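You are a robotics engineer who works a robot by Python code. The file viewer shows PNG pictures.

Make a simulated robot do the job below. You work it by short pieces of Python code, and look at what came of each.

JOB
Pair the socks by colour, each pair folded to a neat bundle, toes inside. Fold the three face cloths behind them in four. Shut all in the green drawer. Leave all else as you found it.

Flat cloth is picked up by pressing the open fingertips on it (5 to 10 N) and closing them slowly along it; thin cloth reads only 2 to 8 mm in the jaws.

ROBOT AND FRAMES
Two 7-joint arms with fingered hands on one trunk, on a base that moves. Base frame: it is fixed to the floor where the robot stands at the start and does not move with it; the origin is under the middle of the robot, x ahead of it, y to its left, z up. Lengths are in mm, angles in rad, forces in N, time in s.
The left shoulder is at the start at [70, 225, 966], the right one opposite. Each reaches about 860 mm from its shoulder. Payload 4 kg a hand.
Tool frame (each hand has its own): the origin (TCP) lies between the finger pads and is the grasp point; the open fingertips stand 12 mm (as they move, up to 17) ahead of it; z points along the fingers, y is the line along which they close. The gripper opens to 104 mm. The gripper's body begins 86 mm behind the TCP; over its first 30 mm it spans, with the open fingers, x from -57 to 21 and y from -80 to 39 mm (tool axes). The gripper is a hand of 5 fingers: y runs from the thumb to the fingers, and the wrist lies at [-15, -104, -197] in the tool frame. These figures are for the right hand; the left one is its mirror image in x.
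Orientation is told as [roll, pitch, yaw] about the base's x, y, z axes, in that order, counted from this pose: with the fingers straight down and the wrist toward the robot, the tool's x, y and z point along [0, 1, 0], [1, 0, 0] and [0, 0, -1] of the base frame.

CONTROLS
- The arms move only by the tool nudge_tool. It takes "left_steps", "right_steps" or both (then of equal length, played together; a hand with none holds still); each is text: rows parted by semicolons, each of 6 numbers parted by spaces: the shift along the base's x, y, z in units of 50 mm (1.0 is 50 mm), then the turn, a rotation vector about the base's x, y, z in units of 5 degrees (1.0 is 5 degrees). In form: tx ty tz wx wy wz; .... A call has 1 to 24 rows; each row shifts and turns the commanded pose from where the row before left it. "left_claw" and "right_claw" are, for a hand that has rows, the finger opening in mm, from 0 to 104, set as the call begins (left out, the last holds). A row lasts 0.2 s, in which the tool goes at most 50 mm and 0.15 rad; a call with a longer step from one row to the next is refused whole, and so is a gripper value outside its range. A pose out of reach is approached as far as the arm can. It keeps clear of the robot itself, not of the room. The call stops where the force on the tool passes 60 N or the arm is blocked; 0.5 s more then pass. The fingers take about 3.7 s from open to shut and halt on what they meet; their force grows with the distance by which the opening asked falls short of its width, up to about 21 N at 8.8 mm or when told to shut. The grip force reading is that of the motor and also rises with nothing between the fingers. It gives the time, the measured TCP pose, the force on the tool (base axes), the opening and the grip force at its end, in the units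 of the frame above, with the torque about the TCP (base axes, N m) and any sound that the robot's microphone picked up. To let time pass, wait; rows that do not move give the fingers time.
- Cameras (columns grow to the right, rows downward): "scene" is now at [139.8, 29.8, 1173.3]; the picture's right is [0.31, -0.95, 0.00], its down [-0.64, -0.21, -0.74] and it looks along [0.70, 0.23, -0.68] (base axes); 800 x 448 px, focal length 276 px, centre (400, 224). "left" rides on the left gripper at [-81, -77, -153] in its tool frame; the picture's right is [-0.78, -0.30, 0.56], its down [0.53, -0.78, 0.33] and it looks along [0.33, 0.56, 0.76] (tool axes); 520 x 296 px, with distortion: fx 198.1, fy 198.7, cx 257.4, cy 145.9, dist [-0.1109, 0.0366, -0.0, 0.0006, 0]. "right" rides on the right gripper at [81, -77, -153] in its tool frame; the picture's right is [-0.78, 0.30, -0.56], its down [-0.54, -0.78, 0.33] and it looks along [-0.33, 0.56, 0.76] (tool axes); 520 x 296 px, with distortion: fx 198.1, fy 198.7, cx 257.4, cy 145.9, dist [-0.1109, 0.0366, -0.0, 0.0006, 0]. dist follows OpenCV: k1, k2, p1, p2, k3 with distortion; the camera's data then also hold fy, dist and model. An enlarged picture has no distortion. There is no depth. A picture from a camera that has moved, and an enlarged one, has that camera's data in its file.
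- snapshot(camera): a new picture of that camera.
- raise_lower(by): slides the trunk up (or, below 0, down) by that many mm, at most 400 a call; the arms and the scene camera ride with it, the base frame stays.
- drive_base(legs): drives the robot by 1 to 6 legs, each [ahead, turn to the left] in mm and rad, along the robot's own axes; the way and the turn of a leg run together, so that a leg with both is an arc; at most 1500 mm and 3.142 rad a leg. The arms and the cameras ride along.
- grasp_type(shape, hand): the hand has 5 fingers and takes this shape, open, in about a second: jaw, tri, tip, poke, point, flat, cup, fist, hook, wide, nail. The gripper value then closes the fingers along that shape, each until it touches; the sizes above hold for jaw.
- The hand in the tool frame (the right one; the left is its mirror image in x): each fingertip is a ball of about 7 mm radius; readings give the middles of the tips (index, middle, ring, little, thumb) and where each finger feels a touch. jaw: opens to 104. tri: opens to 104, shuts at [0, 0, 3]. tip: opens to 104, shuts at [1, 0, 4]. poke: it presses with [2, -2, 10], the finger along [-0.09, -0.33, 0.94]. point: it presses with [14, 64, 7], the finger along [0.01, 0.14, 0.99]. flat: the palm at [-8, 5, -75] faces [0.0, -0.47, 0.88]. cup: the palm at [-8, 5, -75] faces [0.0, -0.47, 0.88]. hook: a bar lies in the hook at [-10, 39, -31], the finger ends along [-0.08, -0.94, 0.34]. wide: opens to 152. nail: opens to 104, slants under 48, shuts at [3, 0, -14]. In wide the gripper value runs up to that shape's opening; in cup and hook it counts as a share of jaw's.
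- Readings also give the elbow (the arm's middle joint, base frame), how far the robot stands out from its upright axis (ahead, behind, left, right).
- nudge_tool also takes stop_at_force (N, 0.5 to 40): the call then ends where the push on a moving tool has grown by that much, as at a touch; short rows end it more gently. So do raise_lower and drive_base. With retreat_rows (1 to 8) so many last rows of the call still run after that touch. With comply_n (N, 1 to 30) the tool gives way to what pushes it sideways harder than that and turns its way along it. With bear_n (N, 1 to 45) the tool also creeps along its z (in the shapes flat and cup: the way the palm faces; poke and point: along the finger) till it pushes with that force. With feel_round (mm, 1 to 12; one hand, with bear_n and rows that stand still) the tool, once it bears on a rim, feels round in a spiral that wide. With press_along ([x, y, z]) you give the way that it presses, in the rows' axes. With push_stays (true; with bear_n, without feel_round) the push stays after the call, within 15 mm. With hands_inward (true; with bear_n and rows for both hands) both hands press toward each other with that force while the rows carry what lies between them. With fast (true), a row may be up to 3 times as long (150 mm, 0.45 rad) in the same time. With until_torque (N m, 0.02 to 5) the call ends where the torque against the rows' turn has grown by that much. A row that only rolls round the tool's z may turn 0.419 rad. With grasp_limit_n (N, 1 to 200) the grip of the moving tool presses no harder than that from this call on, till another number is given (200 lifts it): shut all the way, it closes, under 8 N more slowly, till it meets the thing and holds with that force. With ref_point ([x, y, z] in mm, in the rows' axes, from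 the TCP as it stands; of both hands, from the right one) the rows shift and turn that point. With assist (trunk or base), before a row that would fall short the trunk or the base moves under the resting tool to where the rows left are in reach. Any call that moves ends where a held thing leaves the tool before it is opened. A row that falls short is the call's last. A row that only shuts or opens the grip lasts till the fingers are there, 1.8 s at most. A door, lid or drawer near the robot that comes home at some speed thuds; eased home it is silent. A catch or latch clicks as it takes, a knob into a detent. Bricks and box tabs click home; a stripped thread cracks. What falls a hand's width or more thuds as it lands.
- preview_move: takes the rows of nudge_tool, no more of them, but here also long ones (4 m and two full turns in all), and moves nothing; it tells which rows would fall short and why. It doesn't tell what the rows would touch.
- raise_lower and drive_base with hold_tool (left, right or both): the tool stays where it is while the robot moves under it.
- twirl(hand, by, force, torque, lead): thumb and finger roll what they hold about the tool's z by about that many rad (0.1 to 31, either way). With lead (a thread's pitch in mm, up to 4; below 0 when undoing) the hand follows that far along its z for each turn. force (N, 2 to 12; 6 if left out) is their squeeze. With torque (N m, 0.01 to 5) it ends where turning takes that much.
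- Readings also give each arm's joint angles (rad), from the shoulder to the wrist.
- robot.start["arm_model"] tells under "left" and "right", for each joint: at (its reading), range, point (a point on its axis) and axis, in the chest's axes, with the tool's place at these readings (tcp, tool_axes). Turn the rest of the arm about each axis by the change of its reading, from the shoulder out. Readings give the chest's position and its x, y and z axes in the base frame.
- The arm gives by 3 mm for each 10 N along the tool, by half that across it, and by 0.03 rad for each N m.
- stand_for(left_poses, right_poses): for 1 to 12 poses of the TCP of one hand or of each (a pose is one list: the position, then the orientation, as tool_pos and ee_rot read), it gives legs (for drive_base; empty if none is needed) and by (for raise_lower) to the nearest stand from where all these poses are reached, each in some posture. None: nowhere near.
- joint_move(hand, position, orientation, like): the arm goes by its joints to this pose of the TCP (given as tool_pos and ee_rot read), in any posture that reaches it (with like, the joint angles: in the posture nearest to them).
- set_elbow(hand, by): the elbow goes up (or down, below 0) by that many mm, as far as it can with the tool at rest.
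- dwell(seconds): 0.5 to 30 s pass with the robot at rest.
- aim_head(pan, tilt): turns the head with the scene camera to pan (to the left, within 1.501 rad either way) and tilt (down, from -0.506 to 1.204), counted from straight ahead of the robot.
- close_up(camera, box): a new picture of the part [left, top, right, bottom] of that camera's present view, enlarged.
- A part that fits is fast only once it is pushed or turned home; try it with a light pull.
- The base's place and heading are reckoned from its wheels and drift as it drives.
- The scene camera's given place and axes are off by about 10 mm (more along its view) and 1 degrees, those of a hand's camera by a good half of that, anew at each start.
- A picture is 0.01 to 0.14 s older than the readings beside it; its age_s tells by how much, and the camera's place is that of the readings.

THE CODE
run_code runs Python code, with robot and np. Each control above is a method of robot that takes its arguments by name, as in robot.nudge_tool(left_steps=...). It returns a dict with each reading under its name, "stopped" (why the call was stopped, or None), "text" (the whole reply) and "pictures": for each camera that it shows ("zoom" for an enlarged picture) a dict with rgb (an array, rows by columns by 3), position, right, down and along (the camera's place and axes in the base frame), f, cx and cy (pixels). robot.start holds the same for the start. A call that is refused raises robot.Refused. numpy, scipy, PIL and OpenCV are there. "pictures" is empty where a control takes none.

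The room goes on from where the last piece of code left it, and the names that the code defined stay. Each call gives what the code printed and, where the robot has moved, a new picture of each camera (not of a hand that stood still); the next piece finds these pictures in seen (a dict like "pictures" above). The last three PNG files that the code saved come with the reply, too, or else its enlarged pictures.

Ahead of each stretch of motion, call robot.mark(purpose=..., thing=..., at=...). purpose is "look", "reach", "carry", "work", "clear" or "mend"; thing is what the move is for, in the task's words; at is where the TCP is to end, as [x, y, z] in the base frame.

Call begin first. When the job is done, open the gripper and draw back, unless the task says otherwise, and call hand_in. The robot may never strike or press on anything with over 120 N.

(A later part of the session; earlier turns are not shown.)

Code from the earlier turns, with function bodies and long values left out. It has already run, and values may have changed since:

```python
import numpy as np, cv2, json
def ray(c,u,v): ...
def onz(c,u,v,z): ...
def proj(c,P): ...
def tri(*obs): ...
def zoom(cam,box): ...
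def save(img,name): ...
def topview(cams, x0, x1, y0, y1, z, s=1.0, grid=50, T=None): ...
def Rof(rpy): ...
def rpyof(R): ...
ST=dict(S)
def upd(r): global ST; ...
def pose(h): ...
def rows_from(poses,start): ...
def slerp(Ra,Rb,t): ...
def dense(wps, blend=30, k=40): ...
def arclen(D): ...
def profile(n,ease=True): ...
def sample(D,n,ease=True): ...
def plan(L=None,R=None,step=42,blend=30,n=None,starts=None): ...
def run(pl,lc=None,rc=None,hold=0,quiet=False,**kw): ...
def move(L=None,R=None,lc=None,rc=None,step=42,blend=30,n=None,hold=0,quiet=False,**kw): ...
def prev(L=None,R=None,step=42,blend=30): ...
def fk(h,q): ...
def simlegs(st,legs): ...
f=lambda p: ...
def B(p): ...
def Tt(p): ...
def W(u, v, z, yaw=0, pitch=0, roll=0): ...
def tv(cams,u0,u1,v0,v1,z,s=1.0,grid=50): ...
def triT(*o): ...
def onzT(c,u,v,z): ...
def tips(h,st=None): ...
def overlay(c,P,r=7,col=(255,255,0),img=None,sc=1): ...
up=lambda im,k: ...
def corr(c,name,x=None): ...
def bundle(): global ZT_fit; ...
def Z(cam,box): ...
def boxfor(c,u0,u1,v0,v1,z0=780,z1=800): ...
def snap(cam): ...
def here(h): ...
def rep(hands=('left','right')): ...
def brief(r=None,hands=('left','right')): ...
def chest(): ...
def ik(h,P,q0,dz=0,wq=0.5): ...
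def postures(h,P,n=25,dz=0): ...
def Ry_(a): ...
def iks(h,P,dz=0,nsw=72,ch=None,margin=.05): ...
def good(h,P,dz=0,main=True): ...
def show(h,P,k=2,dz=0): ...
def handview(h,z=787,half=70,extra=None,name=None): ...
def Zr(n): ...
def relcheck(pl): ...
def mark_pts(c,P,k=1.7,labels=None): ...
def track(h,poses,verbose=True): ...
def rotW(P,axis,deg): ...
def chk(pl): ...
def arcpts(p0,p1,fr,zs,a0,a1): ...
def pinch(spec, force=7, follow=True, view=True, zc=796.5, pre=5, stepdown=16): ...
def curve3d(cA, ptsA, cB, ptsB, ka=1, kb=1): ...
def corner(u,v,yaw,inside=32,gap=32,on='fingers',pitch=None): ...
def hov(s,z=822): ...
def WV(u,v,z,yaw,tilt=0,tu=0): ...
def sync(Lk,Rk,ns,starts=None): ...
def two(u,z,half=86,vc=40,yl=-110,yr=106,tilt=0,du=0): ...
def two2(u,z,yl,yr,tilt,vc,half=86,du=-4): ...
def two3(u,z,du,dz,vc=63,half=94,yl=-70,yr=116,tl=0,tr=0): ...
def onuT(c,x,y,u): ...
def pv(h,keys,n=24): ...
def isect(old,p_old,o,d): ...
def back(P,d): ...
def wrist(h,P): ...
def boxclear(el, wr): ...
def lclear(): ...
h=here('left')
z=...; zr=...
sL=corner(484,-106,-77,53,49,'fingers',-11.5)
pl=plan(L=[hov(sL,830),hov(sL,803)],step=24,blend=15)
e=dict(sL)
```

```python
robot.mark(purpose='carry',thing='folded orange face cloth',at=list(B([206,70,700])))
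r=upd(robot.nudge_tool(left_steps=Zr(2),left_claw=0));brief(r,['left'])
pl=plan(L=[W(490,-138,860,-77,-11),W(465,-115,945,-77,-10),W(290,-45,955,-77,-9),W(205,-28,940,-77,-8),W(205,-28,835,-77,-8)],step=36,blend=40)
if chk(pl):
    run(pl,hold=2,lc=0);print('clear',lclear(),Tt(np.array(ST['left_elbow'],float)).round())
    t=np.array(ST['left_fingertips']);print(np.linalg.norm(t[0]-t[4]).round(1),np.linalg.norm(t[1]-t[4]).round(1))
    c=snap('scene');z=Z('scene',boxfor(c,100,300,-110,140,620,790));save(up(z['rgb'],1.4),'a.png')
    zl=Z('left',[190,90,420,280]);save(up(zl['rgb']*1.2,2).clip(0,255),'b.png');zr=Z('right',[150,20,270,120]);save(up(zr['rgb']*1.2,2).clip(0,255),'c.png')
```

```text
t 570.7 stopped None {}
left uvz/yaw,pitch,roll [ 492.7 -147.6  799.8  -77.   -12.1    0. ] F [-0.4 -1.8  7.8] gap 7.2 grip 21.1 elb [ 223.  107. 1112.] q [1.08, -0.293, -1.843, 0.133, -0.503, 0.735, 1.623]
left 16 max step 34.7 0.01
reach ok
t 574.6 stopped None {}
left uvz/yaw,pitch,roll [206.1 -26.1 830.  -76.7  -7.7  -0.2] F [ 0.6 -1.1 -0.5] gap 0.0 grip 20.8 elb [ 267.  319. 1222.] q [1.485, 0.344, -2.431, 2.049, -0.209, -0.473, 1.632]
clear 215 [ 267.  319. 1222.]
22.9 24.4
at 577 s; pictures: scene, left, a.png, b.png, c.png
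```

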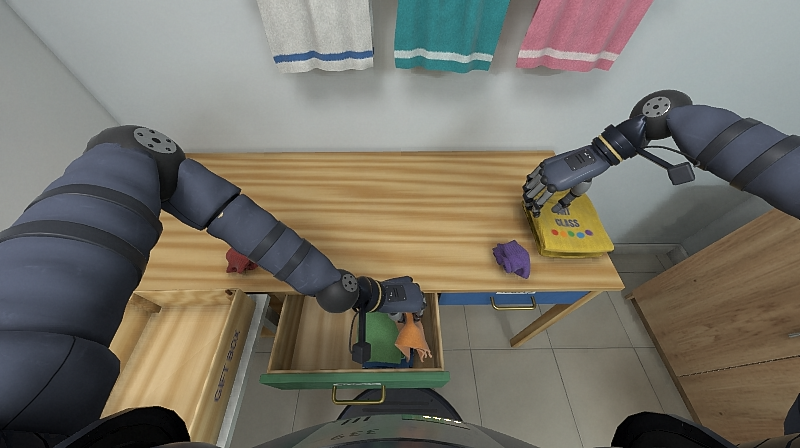

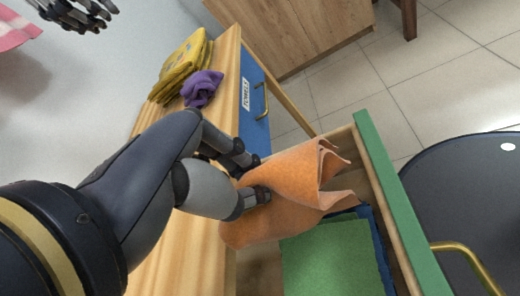

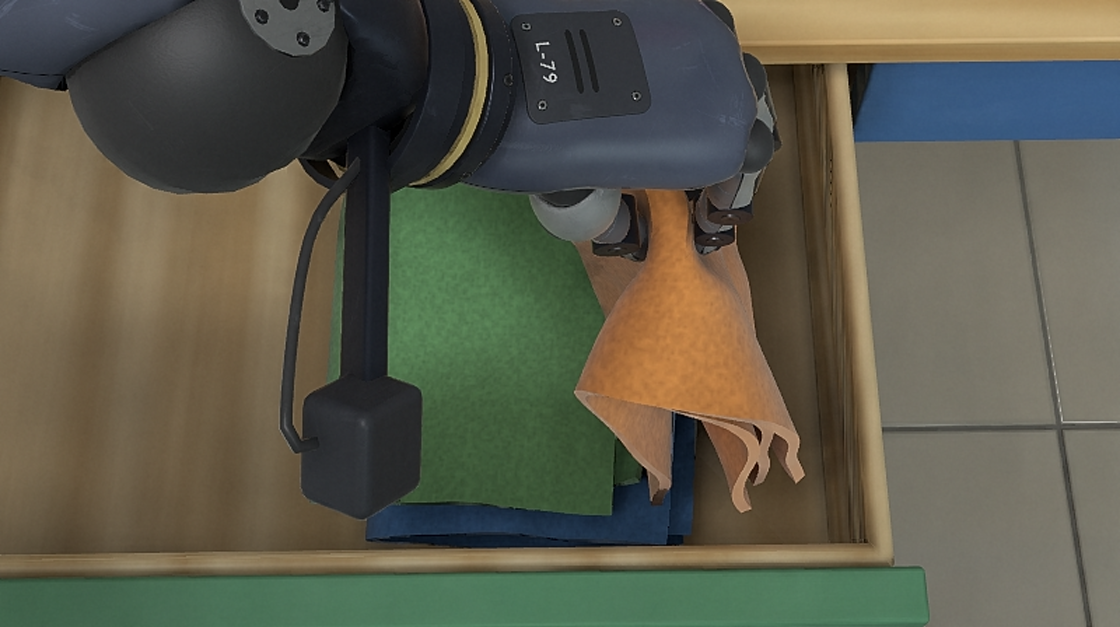

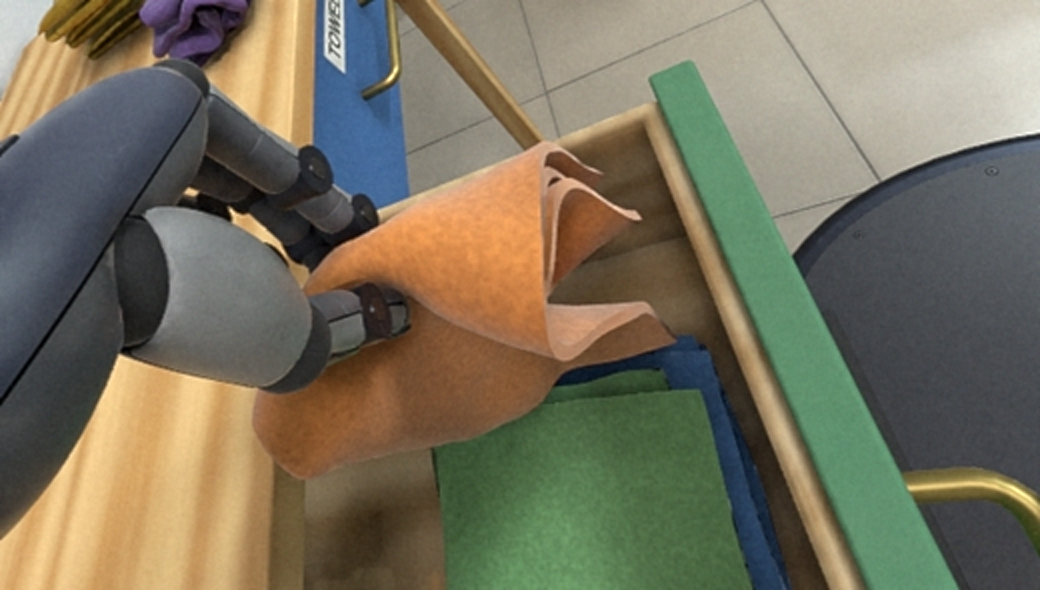

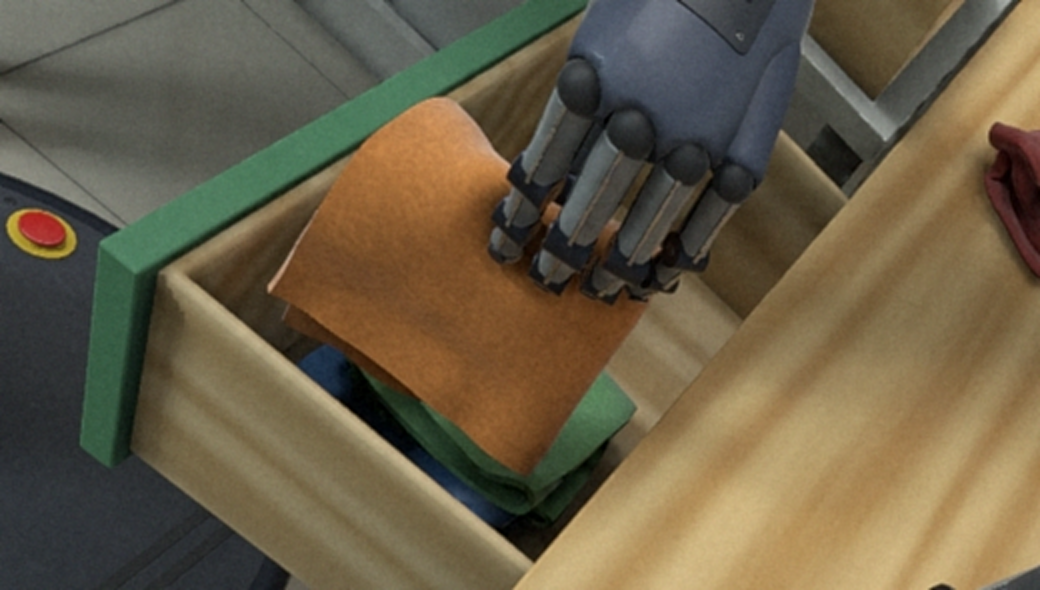

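```python
import inspect
print(here('left'),here('right'))
c=snap('scene')
Z('scene',boxfor(c,100,300,-110,160,620,880))
Z('right',[130,10,290,130])
```

```text
[206.1 -26.1 830.  -76.7  -7.7  -0.2] [ 366.5 -305.6 1010.9   97.6    0.     0. ]
at 577 s; pictures: 1085_zoom.png, 1086_zoom.png
```

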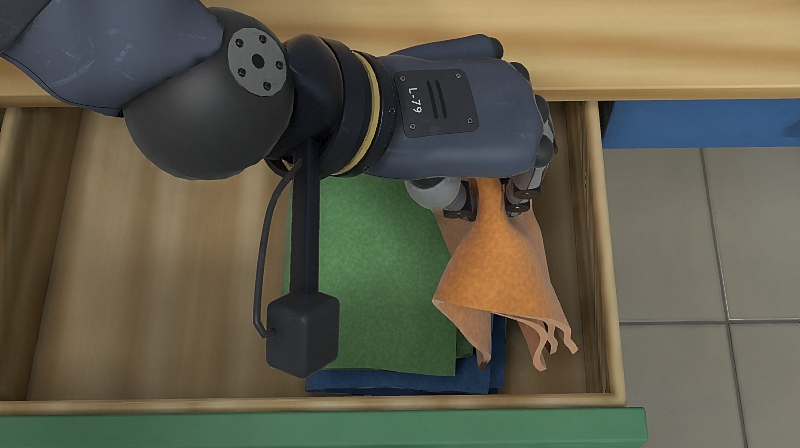

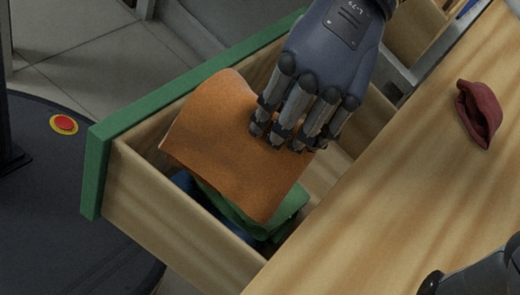

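```python
cs=Z('scene',[380,200,520,300]) if False else Z('scene',boxfor(c,120,280,-90,40,690,830))
cr=Z('right',[165,30,245,110])
cl=snap('left')
save('a.png',cl['rgb']) if False else None
```

```text
at 577 s; pictures: 1087_zoom.png, 1088_zoom.png
```

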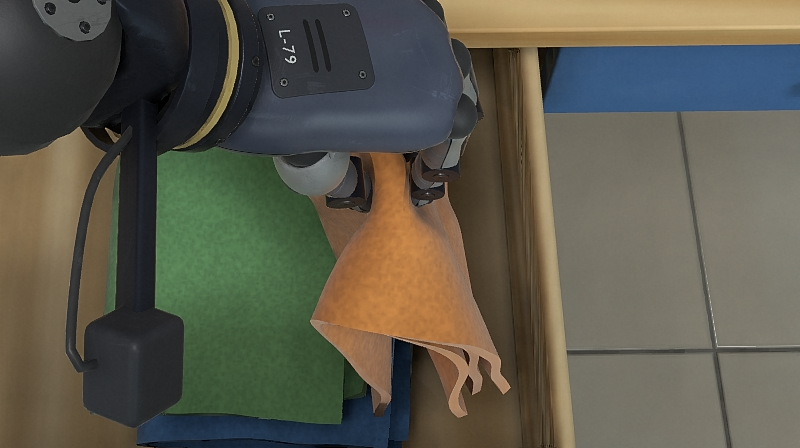

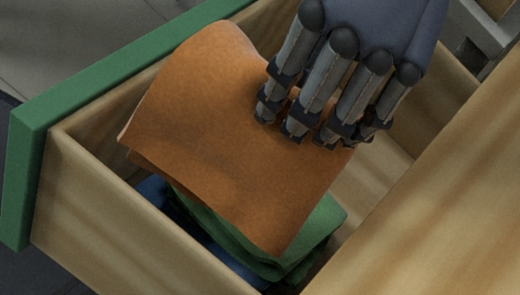

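```python
print(triT((cs,507,391),(cr,119,139)))
print(triT((cs,464,414),(cr,130,160)))
for z in (695,705,715): print(z,onzT(cs,378,413,z))
for u in (128,135,142): print(u,onuT(cs,378,413,u),onuT(cs,312,321,u))
for u in (262,272,282): print(u,onuT(cr,278,256,u))
save(up(cl['rgb'],2) if 'up' in globals() else cl['rgb'],'a.png')
print(lclear())
```

```text
(array([133.4, -74.7, 749.7]), [0.4, 0.4])
(array([132.6, -56.7, 713.7]), [3.2, 3.2])
695 [133.6 -19.4 695. ]
705 [132.  -19.1 705. ]
715 [130.3 -18.8 715. ]
128 [128.  -18.4 729.1] [128.    9.  908.4]
135 [135.  -19.6 686.5] [135.    9.4 876.2]
142 [142.  -20.8 643.8] [142.    9.9 844. ]
262 [262.  -88.1 783.9]
272 [ 272.  -174.7  891.2]
282 [ 282.  -261.3  998.6]
215
at 577 s; pictures: a.png
```

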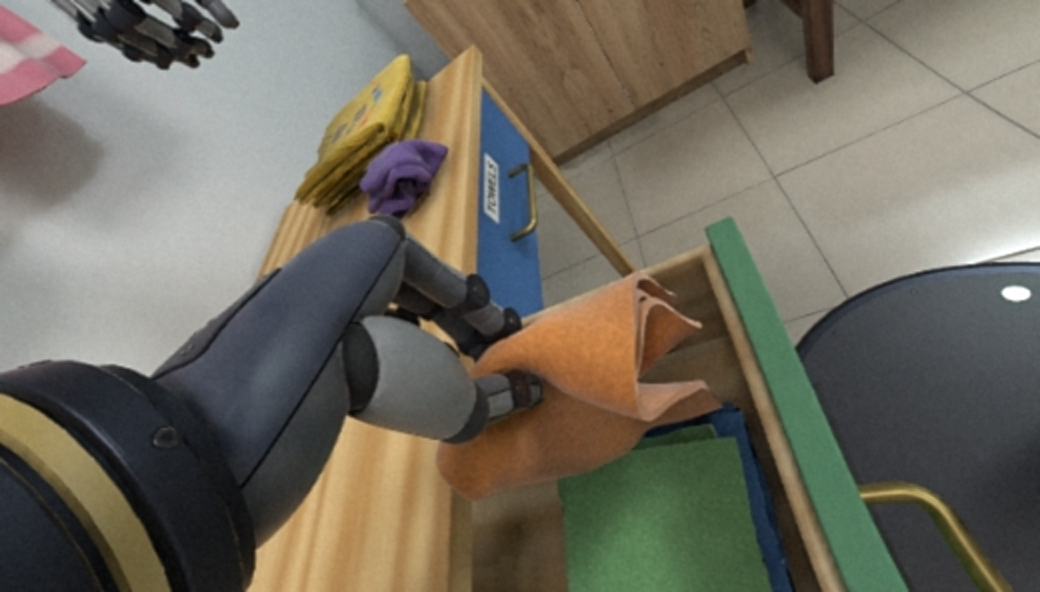

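```python
print('bottom',triT((cs,378,413),(cl,360,201)))
print('2nd',triT((cs,464,414),(cl,350,162.5)))
print('top',triT((cs,507,391),(cl,338,147.5)))
print('spine near',triT((cs,312,321),(cl,320,209)))
print('green near right',triT((cs,343,423),(cl,368,218)))
zl=Z('left',[200,110,400,290])
```

```text
bottom (array([132.5, -19.3, 711.7]), [1.7, 1.7])
2nd (array([126.2, -56. , 746.3]), [1.7, 1.7])
top (array([133.1, -74.2, 757.5]), [1.4, 1.4])
spine near (array([146.9,  10.7, 829.3]), [1.8, 1.8])
green near right (array([132.8,  -3.4, 682.9]), [1.5, 1.5])
at 577 s; pictures: 1090_zoom.png
```

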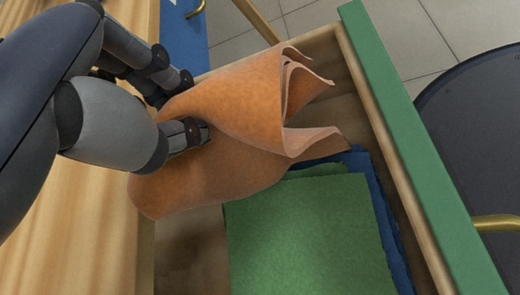

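```python
robot.mark(purpose='carry',thing='orange face cloth',at=list(B([204,82,700])))
pl=plan(L=[W(205,-16,800,-77,-8),W(205,9,786,-77,-8),W(205,42,754,-77,-8),W(205,66,745,-77,-8),W(205,76,726,-77,-8)],step=14,blend=10)
if chk(pl):
    r=run(pl)
print(lclear())
c=snap('scene')
cs=Z('scene',boxfor(c,100,300,-110,160,620,720));cr=Z('right',[150,30,260,120])
```

```text
left 13 max step 12.9 0.003
reach ok
t 579.8 stopped None {}
left uvz/yaw,pitch,roll [204.8  76.2 726.1 -77.1  -7.8   0.3] F [-1.4 -1.4 -1.3] gap 0.0 grip 20.6 elb [ 182.  423. 1130.] q [1.087, 0.7, -2.251, 1.808, -0.538, -0.19, 1.468]
80
at 580 s; pictures: scene, left, 1094_zoom.png, 1095_zoom.png
```

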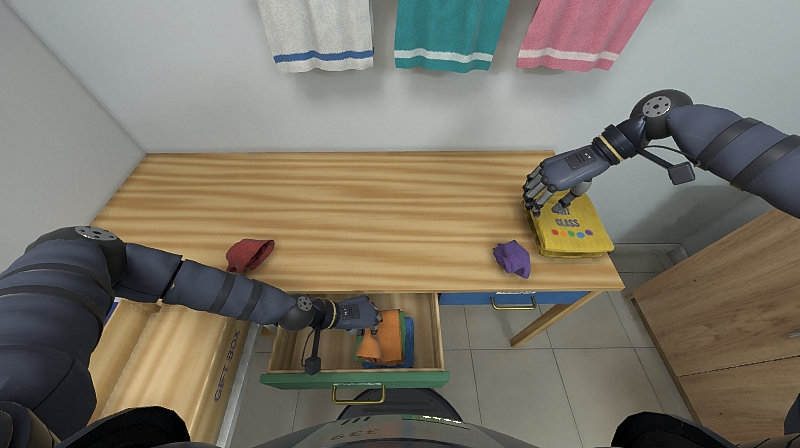

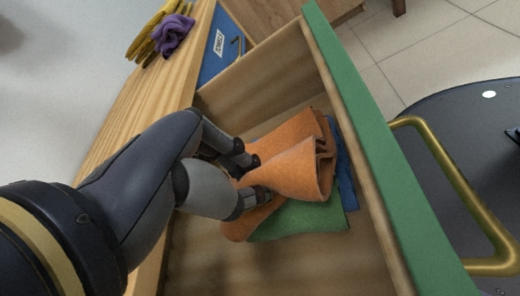

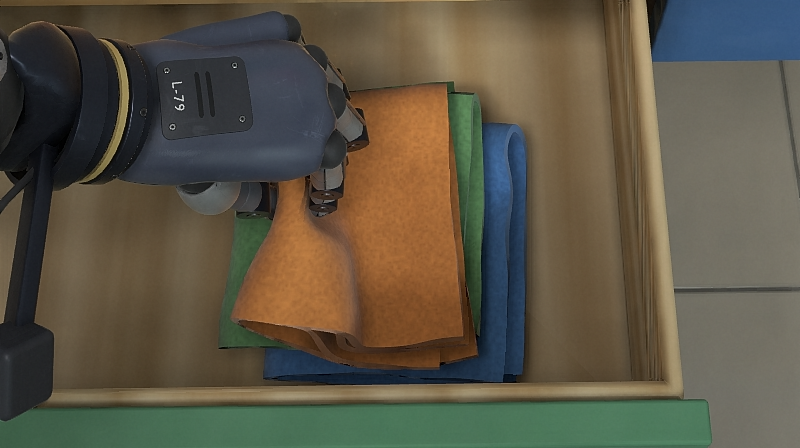

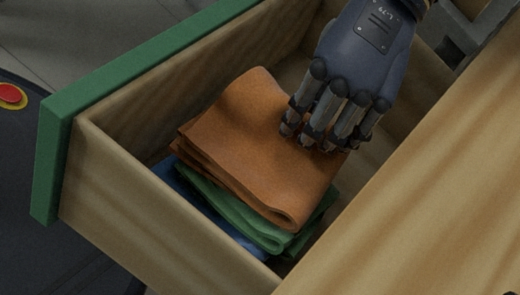

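```python
r=move(L=[W(205,83,698,-77,-8)],step=7,stop_at_force=6)
cs=Z('scene',boxfor(c,100,300,-110,160,620,720));cr=Z('right',[150,30,260,120])
```

```text
t 581.4 stopped None {}
left uvz/yaw,pitch,roll [205.5  82.6 698.4 -77.   -8.1  -0.2] F [-1.6 -0.6  2.1] gap 0.0 grip 21.3 elb [ 162.  426. 1104.] q [0.956, 0.714, -2.136, 1.703, -0.602, -0.112, 1.457]
at 581 s; pictures: scene, left, 1098_zoom.png, 1099_zoom.png
```

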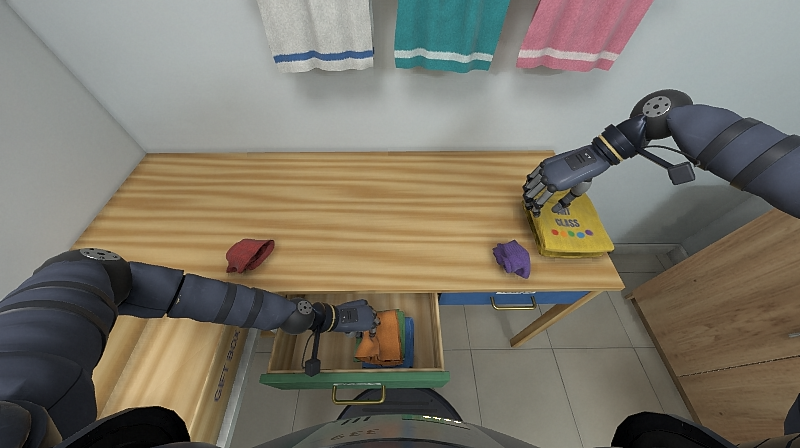

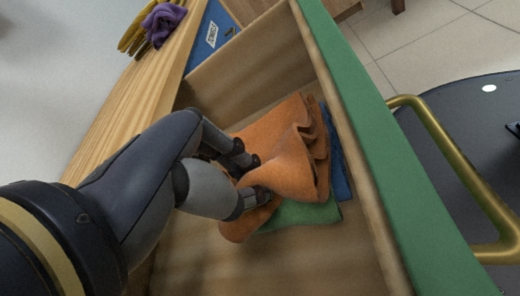

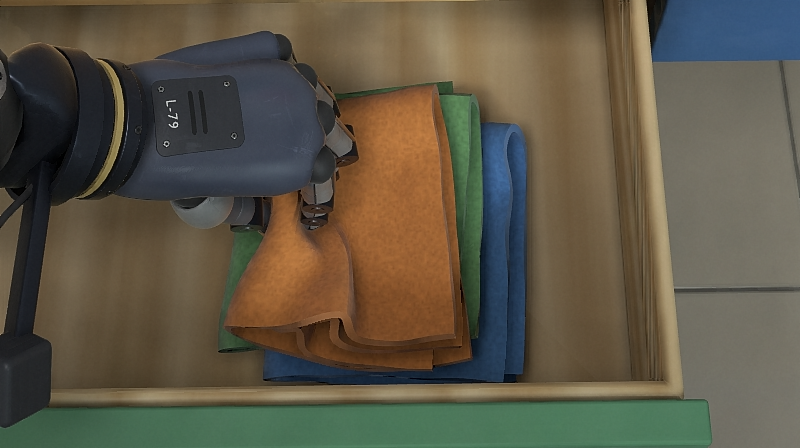

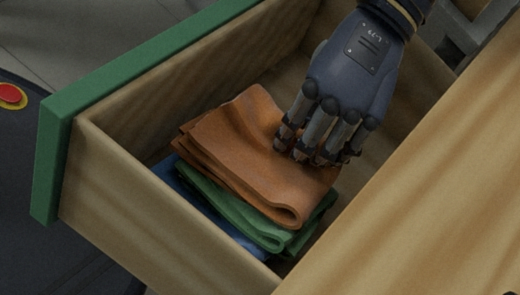

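```python
robot.mark(purpose='clear',thing='orange face cloth',at=list(B([205,105,790])))
r=move(L=[W(205,100,703,-77,-8)],lc=44,n=7,hold=1)
r=move(L=[W(205,105,790,-77,-8)],step=22)
print(lclear())
cs=Z('scene',boxfor(c,100,300,-110,160,620,720));cr=Z('right',[150,30,260,120])
cb=Z('scene',[215,225,290,285])
```

```text
t 583.0 stopped None {}
left uvz/yaw,pitch,roll [204.7 100.  702.8 -77.1  -8.   -0.1] F [-0.1 -1.   1.4] gap 44.8 grip 0.1 elb [ 152.  440. 1110.] q [0.949, 0.771, -2.117, 1.723, -0.618, -0.077, 1.44]
t 584.6 stopped None {}
left uvz/yaw,pitch,roll [204.8 104.9 790.1 -77.1  -8.   -0.1] F [-1.2 -1.  -0.4] gap 44.8 grip 0.0 elb [ 182.  453. 1193.] q [1.333, 0.815, -2.403, 2.012, -0.511, -0.185, 1.501]
101
at 585 s; pictures: scene, left, 1103_zoom.png, 1104_zoom.png, 1105_zoom.png
```

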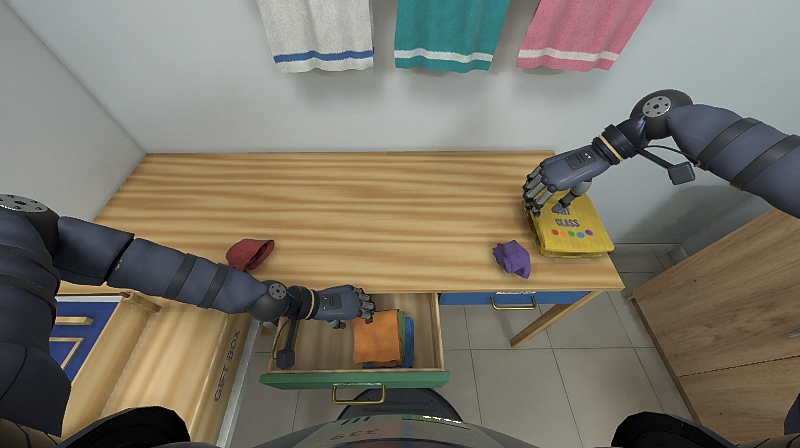

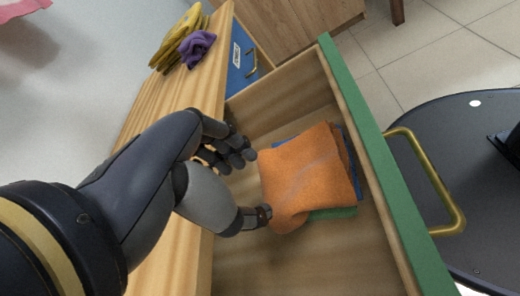

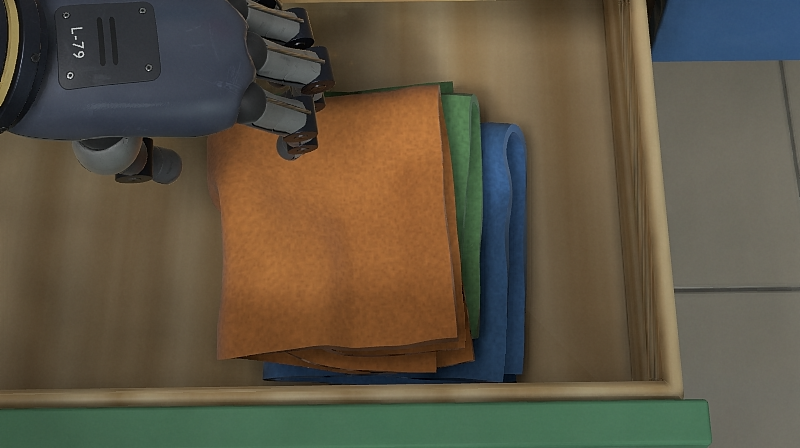

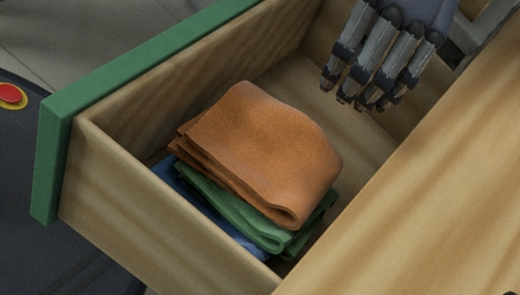

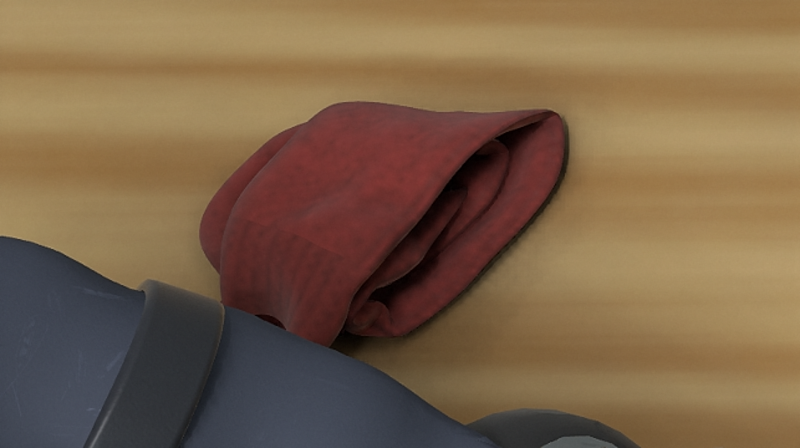

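```python
cs=Z('scene',[345,300,425,375]);cr=Z('right',[178,52,238,105]);cl=Z('left',[250,110,375,240])
```

```text
at 585 s; pictures: 1107_zoom.png, 1108_zoom.png, 1109_zoom.png
```

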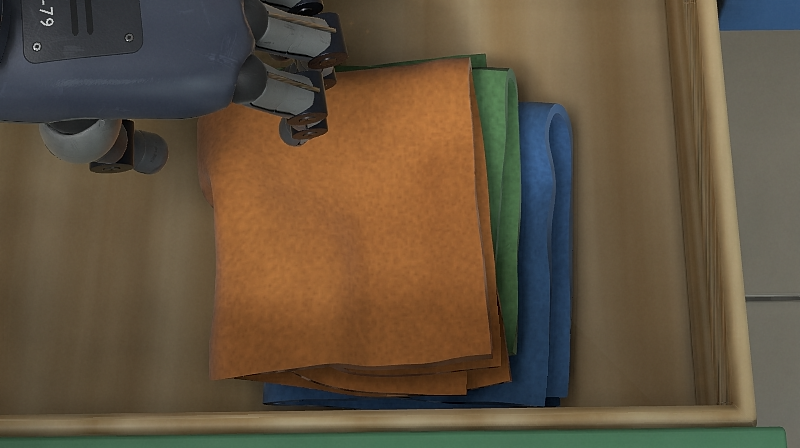

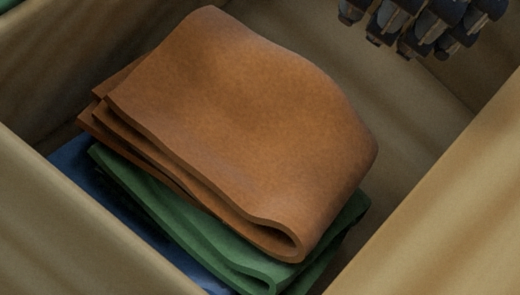

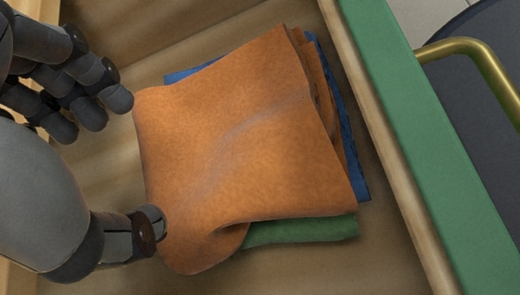

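```python
print(triT((cs,492,355),(cr,104,97),(cl,283,24)))
print(triT((cs,212,378),(cl,358,211)))
print(triT((cs,470,58),(cr,298,236)))
cb=Z('scene',[215,225,290,285])
for nm,(x,y,z) in dict(farright=(562,115,800),farleft=(335,102,825),left=(200,235,800),nearright=(405,335,786),nearcuff=(335,345,820),top=(360,200,830),rightlow=(566,170,785)).items():
    print(nm,onzT(cb,x,y,z))
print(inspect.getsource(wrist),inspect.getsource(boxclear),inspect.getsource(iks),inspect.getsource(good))
```

```text
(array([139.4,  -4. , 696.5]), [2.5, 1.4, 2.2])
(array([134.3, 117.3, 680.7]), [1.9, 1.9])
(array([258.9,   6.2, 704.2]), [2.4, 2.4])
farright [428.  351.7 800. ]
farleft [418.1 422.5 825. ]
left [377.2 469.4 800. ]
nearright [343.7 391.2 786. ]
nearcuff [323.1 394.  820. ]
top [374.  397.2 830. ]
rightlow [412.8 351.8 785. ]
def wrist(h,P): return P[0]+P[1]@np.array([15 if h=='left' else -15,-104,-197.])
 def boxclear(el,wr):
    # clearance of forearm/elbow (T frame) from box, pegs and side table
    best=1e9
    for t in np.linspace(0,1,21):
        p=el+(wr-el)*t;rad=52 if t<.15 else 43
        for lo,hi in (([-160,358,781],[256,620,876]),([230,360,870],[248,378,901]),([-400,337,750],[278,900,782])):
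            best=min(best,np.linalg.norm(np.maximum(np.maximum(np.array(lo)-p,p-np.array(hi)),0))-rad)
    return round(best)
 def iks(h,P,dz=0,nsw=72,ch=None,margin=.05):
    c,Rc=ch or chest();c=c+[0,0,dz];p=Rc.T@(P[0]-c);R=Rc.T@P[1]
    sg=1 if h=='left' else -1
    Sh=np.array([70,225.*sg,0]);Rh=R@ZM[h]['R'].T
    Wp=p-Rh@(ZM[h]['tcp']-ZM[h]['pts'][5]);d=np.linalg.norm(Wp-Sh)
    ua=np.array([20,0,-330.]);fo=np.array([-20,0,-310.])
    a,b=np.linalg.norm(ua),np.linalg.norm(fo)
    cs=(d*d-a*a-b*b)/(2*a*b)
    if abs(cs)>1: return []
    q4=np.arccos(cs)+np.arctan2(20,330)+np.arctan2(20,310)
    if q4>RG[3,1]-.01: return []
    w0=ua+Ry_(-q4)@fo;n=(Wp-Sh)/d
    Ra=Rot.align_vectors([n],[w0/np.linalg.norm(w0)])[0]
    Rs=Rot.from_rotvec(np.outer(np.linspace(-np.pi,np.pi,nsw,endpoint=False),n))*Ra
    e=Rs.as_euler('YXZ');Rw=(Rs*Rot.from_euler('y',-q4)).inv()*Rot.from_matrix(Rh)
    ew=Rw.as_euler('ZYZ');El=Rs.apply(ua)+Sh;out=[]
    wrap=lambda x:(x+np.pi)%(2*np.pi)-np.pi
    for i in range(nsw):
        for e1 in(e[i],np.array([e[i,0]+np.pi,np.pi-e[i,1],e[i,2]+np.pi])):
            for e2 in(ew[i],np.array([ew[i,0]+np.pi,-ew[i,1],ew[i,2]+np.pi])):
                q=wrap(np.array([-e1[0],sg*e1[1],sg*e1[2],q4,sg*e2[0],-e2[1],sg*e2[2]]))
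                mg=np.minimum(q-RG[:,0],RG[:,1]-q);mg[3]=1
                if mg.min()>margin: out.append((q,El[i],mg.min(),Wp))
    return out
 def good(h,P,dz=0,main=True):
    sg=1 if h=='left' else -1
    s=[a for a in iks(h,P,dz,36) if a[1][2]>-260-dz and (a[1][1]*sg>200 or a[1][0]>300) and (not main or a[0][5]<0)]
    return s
at 585 s; pictures: 1110_zoom.png
```

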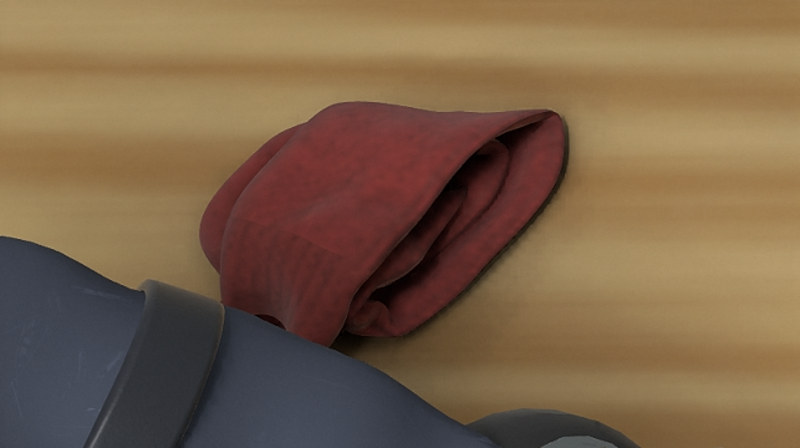

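```python
def handpts(h,g):
    P=[]
    def seg(a,b,r,nm,n=6):
        for t in np.linspace(0,1,n): P.append((np.array(a,float)*(1-t)+np.array(b,float)*t,r,nm))
    zt=3-16*max(0,(g-80)/72)
    for x,dz in((8,0),(-11,0),(-29,-3),(-46,-18)):
        seg((x,g/2+7,zt+dz),(x,max(g/2+8,28)+2,zt-35+dz/2),9,'fing');seg((x,max(g/2+8,28)+2,zt-35+dz/2),(x,25,-88),12,'fing')
    seg((0,-g/2-8,zt),(4,-max(g/2+8,35),-45),10,'thumb');seg((4,-max(g/2+8,35),-45),(2,-60,-105),18,'thumb')
    for x in(-1,-17,-35): seg((x,17,-92),(-15+(x+17)*.6,-62,-160),22,'palm')
    seg((-15,-62,-160),(-15,-104,-197),42,'wrist',3)
    P.append((np.array([87,-86,-166.]),28,'cam'));seg((87,-86,-166),(-15,-85,-180),10,'cam')
    A=np.array([p for p,_,_ in P]);
    if h=='left':A[:,0]*=-1
    return A,np.array([r for _,r,_ in P]),[n for _,_,n in P]
def OBS(uo=0):
    return dict(table=([287,-660,758],[800,900,781.5]),panel=([86+uo,-112,600],[111+uo,319,750]),lwall=([104+uo,297,600],[500,309,747]),rwall=([104+uo,-107,600],[500,-95,747]),
      stack=([130+uo,-40,620],[270+uo,126,705]),side=([-400,337,750],[278,900,782]),box=([-160,358,781],[256,620,876]),floor=([104+uo,-100,600],[500,300,622]))
def hclear(h,P,g,uo=0,skip=()):
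    A,r,nm=handpts(h,g);X=Tt(P[0]+A@P[1].T);out={}
    for k,(lo,hi) in OBS(uo).items():
        if k in skip: continue
        d=np.linalg.norm(np.maximum(np.maximum(np.array(lo)-X,X-np.array(hi)),0),axis=1)-r;i=d.argmin()
        if d[i]<35: out[k]=(round(d[i]),nm[i])
    return out
print('validate: orange release',hclear('left',W(205,100,703,-77,-8),44))
C={'red far across':('left',W(250,205,648,0,-10),95),'red far across2':('left',W(250,205,652,-10,-8),95),
 'red far length':('left',W(245,211,652,-90,15,15),125),'red far length-':('left',W(245,211,652,-90,15,-15),125),
 'red near length':('left',W(152,211,648,-90,15),125),'red F':('left',W(199,232,648,-5,0),120),
 'pur near length':('right',W(152,211,648,90,0),125),'pur far across':('right',W(250,211,648,20,-10),95),'pur F':('right',W(199,185,648,5,0),120),
 'pur near across':('right',W(168,205,648,80,0),100)}
for k,(h,P,g) in C.items():
    s=good(h,P)
    print(k,hclear(h,P,g),len(s),'wrist',Tt(wrist(h,P)).round())
for y in(-115,-25,65): print('red grasp',y,len(good('left',W(385,408,790,y))))
for y in(18,108): print('pur grasp',y,len(good('right',W(374,-305,790,y))))
cp=Z('scene',[480,230,545,285])
```

```text
validate: orange release {'table': (20, 'fing'), 'stack': (-9, 'fing')}
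red far across {'table': (18, 'palm'), 'panel': (23, 'wrist'), 'lwall': (34, 'fing'), 'floor': (7, 'thumb')} 7 wrist [113. 220. 824.]
red far across2 {'table': (8, 'palm'), 'panel': (29, 'cam'), 'floor': (13, 'thumb')} 7 wrist [124. 242. 833.]
red far length {'table': (14, 'palm'), 'panel': (30, 'cam'), 'lwall': (10, 'thumb'), 'stack': (-10, 'fing'), 'floor': (8, 'fing')} 8 wrist [209. 261. 866.]
red far length- {'table': (-22, 'palm'), 'lwall': (10, 'thumb'), 'stack': (-8, 'fing'), 'floor': (5, 'fing')} 9 wrist [310. 263. 859.]
red near length {'panel': (19, 'thumb'), 'lwall': (10, 'thumb'), 'stack': (-10, 'fing'), 'floor': (6, 'fing')} 8 wrist [167. 260. 865.]
red F {'panel': (2, 'thumb'), 'lwall': (9, 'fing'), 'floor': (22, 'thumb')} 10 wrist [ 97. 256. 845.]
pur near length {'panel': (19, 'thumb'), 'lwall': (2, 'fing'), 'stack': (-4, 'thumb'), 'floor': (23, 'thumb')} 2 wrist [167. 107. 845.]
pur far across {'table': (7, 'palm'), 'panel': (19, 'cam'), 'floor': (7, 'thumb')} 0 wrist [127. 150. 824.]
pur F {'panel': (2, 'thumb'), 'stack': (6, 'fing'), 'floor': (22, 'thumb')} 0 wrist [ 97. 161. 845.]
pur near across {'panel': (25, 'thumb'), 'lwall': (20, 'fing'), 'stack': (4, 'thumb'), 'floor': (17, 'thumb')} 2 wrist [165. 100. 845.]
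red grasp -115 26
red grasp -25 15
red grasp 65 10
pur grasp 18 10
pur grasp 108 20
at 585 s; pictures: 1111_zoom.png
```

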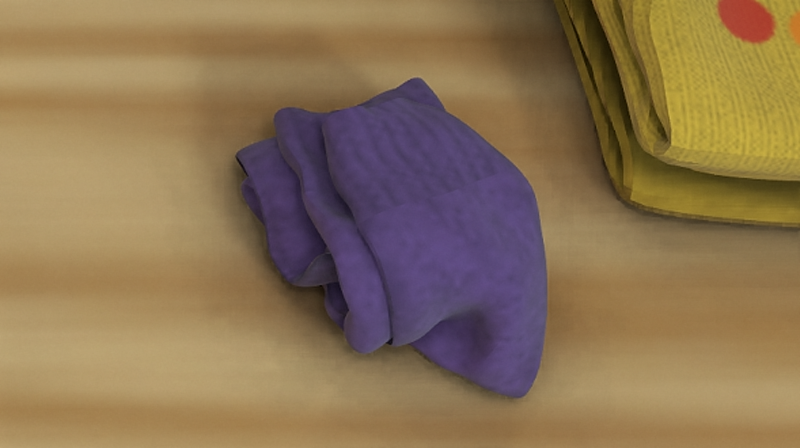

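```python
cl=snap('left');cr=snap('right')
for nm,(x,y,z) in dict(l1=(238,155,795),l2=(272,265,795),l3=(300,287,788),l4=(352,348,815),r1=(546,260,805),r2=(522,396,790),r3=(420,79,822),r4=(530,180,815),c=(283,110,822)).items():
    print(nm,onzT(cp,x,y,z))
print(Tt(cr['position']).round())
zr=Z('right',boxfor(cr,300,450,-420,-230,780,850))
zl=Z('left',boxfor(cl,300,450,-420,-230,780,850))
zr2=Z('right',boxfor(cr,300,470,330,500,780,850))
```

```text
l1 [ 399.2 -260.6  795. ]
l2 [ 357.1 -263.2  795. ]
l3 [ 352.5 -273.6  788. ]
l4 [ 317.3 -274.1  815. ]
r1 [ 353.1 -349.1  805. ]
r2 [ 312.1 -335.5  790. ]
r3 [ 412.4 -317.1  822. ]
r4 [ 377.3 -346.9  815. ]
c [ 400.5 -268.4  822. ]
[ 297. -390. 1158.]
at 585 s; pictures: 1114_zoom.png, 1115_zoom.png, 1116_zoom.png
```

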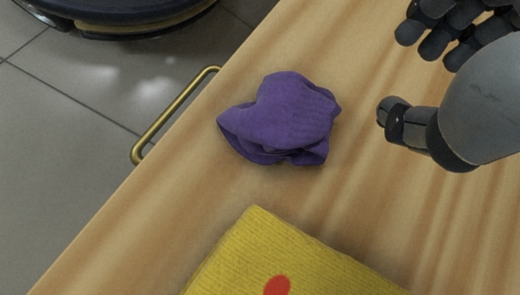

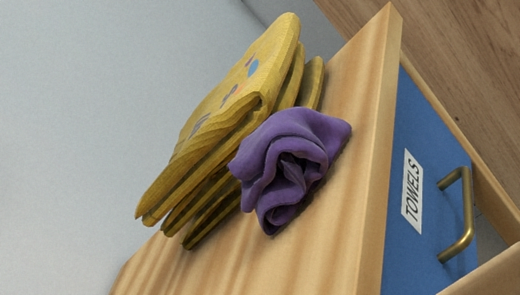

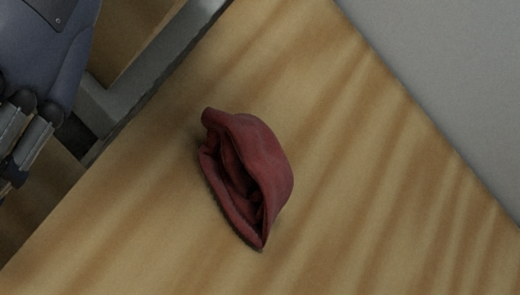

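```python
print('pur near-right tip',triT((cp,522,396),(zr,217,120)))
print('pur near-left',triT((cp,360,350),(zr,268,76)))
print('pur far-left cuff',triT((cp,283,110),(zr,341,110)))
print('pur far-right cuff',triT((cp,420,79),(zr,326,163)))
for p in[(250,160),(270,165),(300,166)]: print(onzT(zr,*p,788),onzT(zr,*p,800))
print('pile corner',onzT(zr,255,206,850),onzT(cp,665,160,850),triT((cp,668,158),(zr,255,206)))
print('red far right',triT((cb,562,116),(zr2,261,250)))
print('red near right bottom',triT((cb,405,335),(zr2,198,150)))
print('red cuff right',triT((cb,330,345),(zr2,203,120)))
zr3=Z('right',[197,120,243,162]) if False else None
zl2=Z('left',boxfor(cl,310,420,-350,-255,780,840))
T=tv([cp],280,460,-420,-220,805,s=3,grid=25);save(T,'a.png')
T=tv([cb],290,470,320,520,805,s=3,grid=25);save(T,'b.png')
```

```text
pur near-right tip (array([ 317.6, -339.7,  780.6]), [1.3, 1.3])
pur near-left (array([ 328.4, -284.7,  794.3]), [1.9, 1.9])
pur far-left cuff (array([ 409.6, -274. ,  808.6]), [0.7, 0.7])
pur far-right cuff (array([ 423.3, -324.3,  807.1]), [1.3, 1.3])
[ 364.3 -353.3  788. ] [ 362.1 -354.5  800. ]
[ 382.8 -348.2  788. ] [ 380.1 -349.6  800. ]
[ 409.  -335.4  788. ] [ 405.4 -337.2  800. ]
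pile corner [ 375.8 -383.1  850. ] [ 364.2 -372.3  850. ] (array([ 378.1, -383.8,  831.9]), [2.6, 2.6])
red far right (array([439.5, 362.1, 779.6]), [0.9, 0.9])
red near right bottom (array([343.9, 392.4, 782.7]), [1.4, 1.4])
red cuff right (array([331.8, 408.9, 796.2]), [2.9, 2.9])
at 585 s; pictures: a.png, b.png
```

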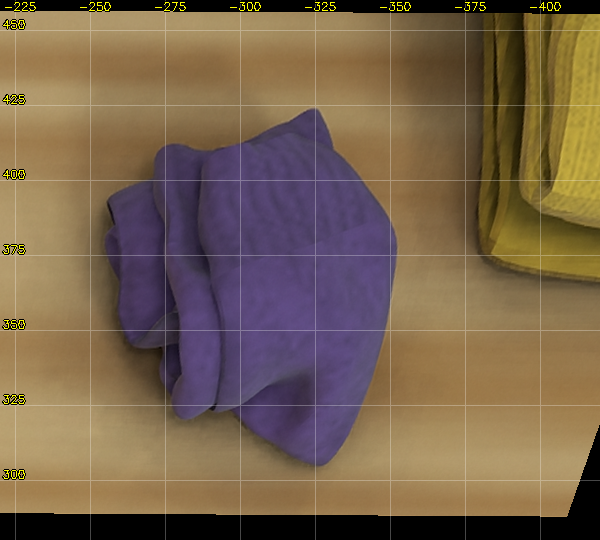

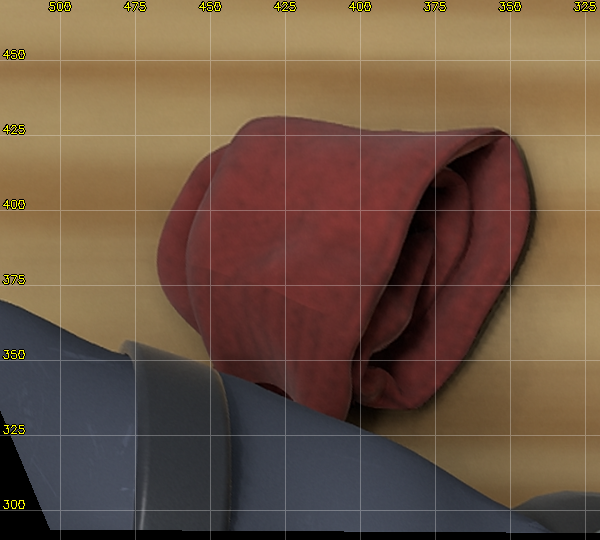

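```python
robot.mark(purpose='reach',thing='red sock bundle',at=list(B([386,419,794])))
keys=[W(212,115,850,-80,-6),W(320,330,885,-103,-2),W(386,419,878,-115,0),W(386,419,852,-115,0)]
pl=plan(L=keys,step=36,blend=35)
print([hclear('left',P,104) for P in pl['left'][:5]])
if chk(pl):
    r=run(pl,lc=104)
    print(lclear())
    c=snap('scene');cl=snap('left');cr=snap('right')
    cb=Z('scene',boxfor(c,300,470,330,510,780,880));zl=Z('left',boxfor(cl,310,460,340,490,780,860));zr2=Z('right',boxfor(cr,300,470,330,500,780,880))
    print(Tt(tips('left')).round())
```

```text
[{}, {}, {}, {}, {}]
left 14 max step 33.4 0.064
reach ok
t 590.4 stopped None {}
left uvz/yaw,pitch,roll [ 385.9  419.2  852.3 -114.9   -0.1    0.2] F [-1.  -0.3 -0.2] gap 98.4 grip 0.0 elb [ 150.  462. 1144.] q [0.984, 0.866, -1.168, 0.805, 1.894, -1.625, -2.168]
179
[[356. 369. 851.]
 [371. 361. 848.]
 [386. 353. 852.]
 [401. 352. 871.]
 [411. 473. 851.]]
at 590 s; pictures: scene, left, 1123_zoom.png, 1124_zoom.png, 1125_zoom.png
```

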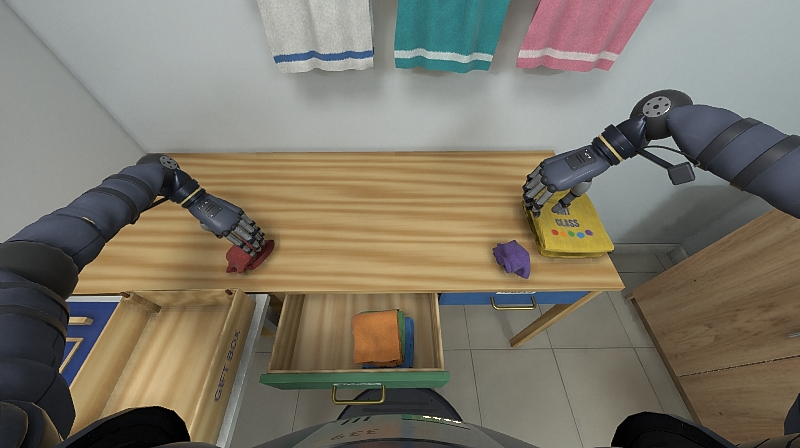

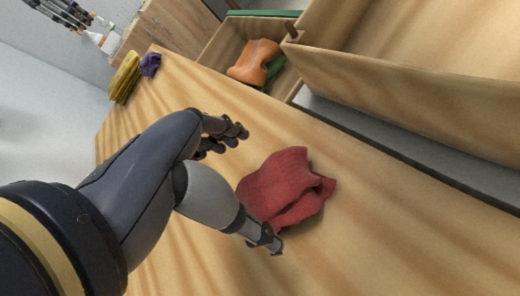

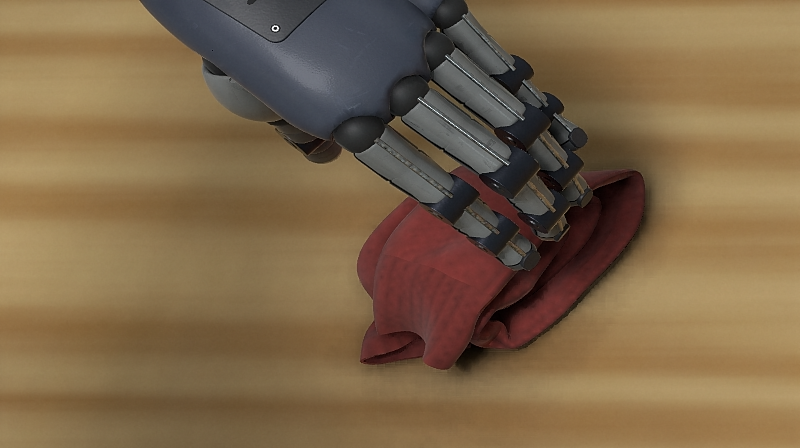

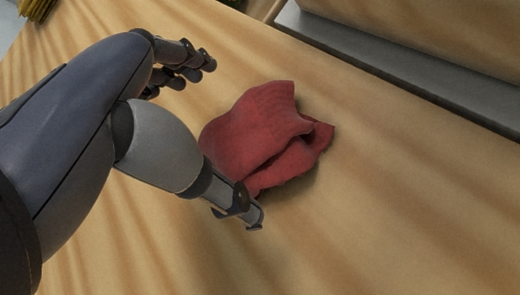

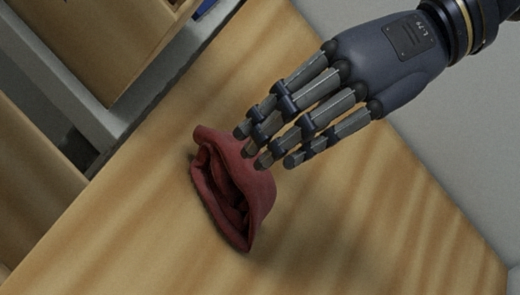

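```python
nn=np.array([.4226,.9063]);aa=np.array([.9063,-.4226])
for p in[(335,127),(318,162),(295,177),(262,190),(250,197)]:
    q=onzT(zl,*p,786);print(p,q,round(q[:2]@nn),round(q[:2]@aa))
print('cuff tip left',triT((cb,361,362),(zl,335,127)),'cuff right',triT((cb,445,369),(zl,292,81)))
t=Tt(tips('left'));print((t[:,:2]@nn).round(),(t[:,:2]@aa).round())
zl=Z('left',[225,130,345,240])
```

```text
(335, 127) [339.  459.5 786. ] 560 113
(318, 162) [369.6 465.3 786. ] 578 138
(295, 177) [391.3 458.1 786. ] 581 161
(262, 190) [419.6 442.7 786. ] 579 193
(250, 197) [432.  437.9 786. ] 579 206
cuff tip left (array([337.9, 460.1, 785.9]), [1.3, 1.3]) cuff right (array([326.8, 412.2, 800.4]), [0.8, 0.8])
[485. 484. 483. 489. 603.] [167. 184. 200. 215. 172.]
at 590 s; pictures: 1127_zoom.png
```

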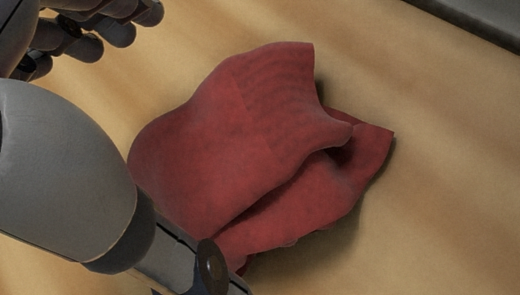

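```python
r=move(L=[W(385,417,799,-115,0)],step=14,stop_at_force=8)
r=robot.nudge_tool(left_steps=Zr(10),left_claw=45,grasp_limit_n=3);upd(r);brief(r,['left'])
print(r['text'][-900:])
cb=Z('scene',boxfor(c,300,470,330,510,780,880));zl=Z('left',[170,110,350,270]);zr2=Z('right',boxfor(cr,300,470,330,500,780,880))
```

```text
t 593.2 stopped None {}
left uvz/yaw,pitch,roll [ 384.6  416.5  798.5 -114.9    0.     0.2] F [ 0.2 -1.1  0.6] gap 98.0 grip 0.0 elb [ 166.  434. 1119.] q [0.937, 0.749, -1.161, 0.6, 1.861, -1.585, -2.293]
t 596.5 stopped None {}
left uvz/yaw,pitch,roll [ 385.2  416.5  798.6 -114.9    0.     0.2] F [ 0.5 -1.8  0.4] gap 45.0 grip 0.0 elb [ 166.  433. 1120.] q [0.939, 0.747, -1.162, 0.595, 1.861, -1.585, -2.295]
9, 0.747, -1.162, 0.595, 1.861, -1.585, -2.295]
left_elbow: [439.0, 651.0, 1120.0]
right_tool_pos: [742.3, -51.0, 1011.0]
right_ee_rot: [0.0, 0.0, 1.847]
right_force: [-0.2, -0.8, 0.5]
right_mean force: [-0.19, -0.81, 0.51]
right_ft_torque: [0.22, -0.05, -0.11]
right_finger_gap: 30.0
right_grip_force: 0.1
right_shape: jaw
right_fingertips: [[6.7, 20.6, 4.5], [-11.1, 21.4, 3.9], [-27.1, 22.4, 0.2], [-43.5, 22.2, -12.4], [-0.1, -22.3, 3.4]]
right_joint angles: [1.403, 1.114, -1.506, 1.545, 2.136, -1.328, -1.395]
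right_elbow: [513.0, -295.0, 1237.0]
left joints allow a turn about the tool's z of: [0.873, -1.396]
trunk travel left (down, up): [-758.0, 182.0]
robot x, y, heading: [219.2, 181.8, 0.128]
stands out: [610.0, 270.0, 570.0, 580.0]
chest position: [217.6, 183.0, 1263.4]
chest axes: [[0.9916, 0.1291, -0.0002], [-0.1291, 0.9916, 0.0], [0.0002, 0.0, 1.0]]
head pan, tilt: [0.002, 0.949]
at 597 s; pictures: scene, left, 1130_zoom.png, 1131_zoom.png, 1132_zoom.png
```

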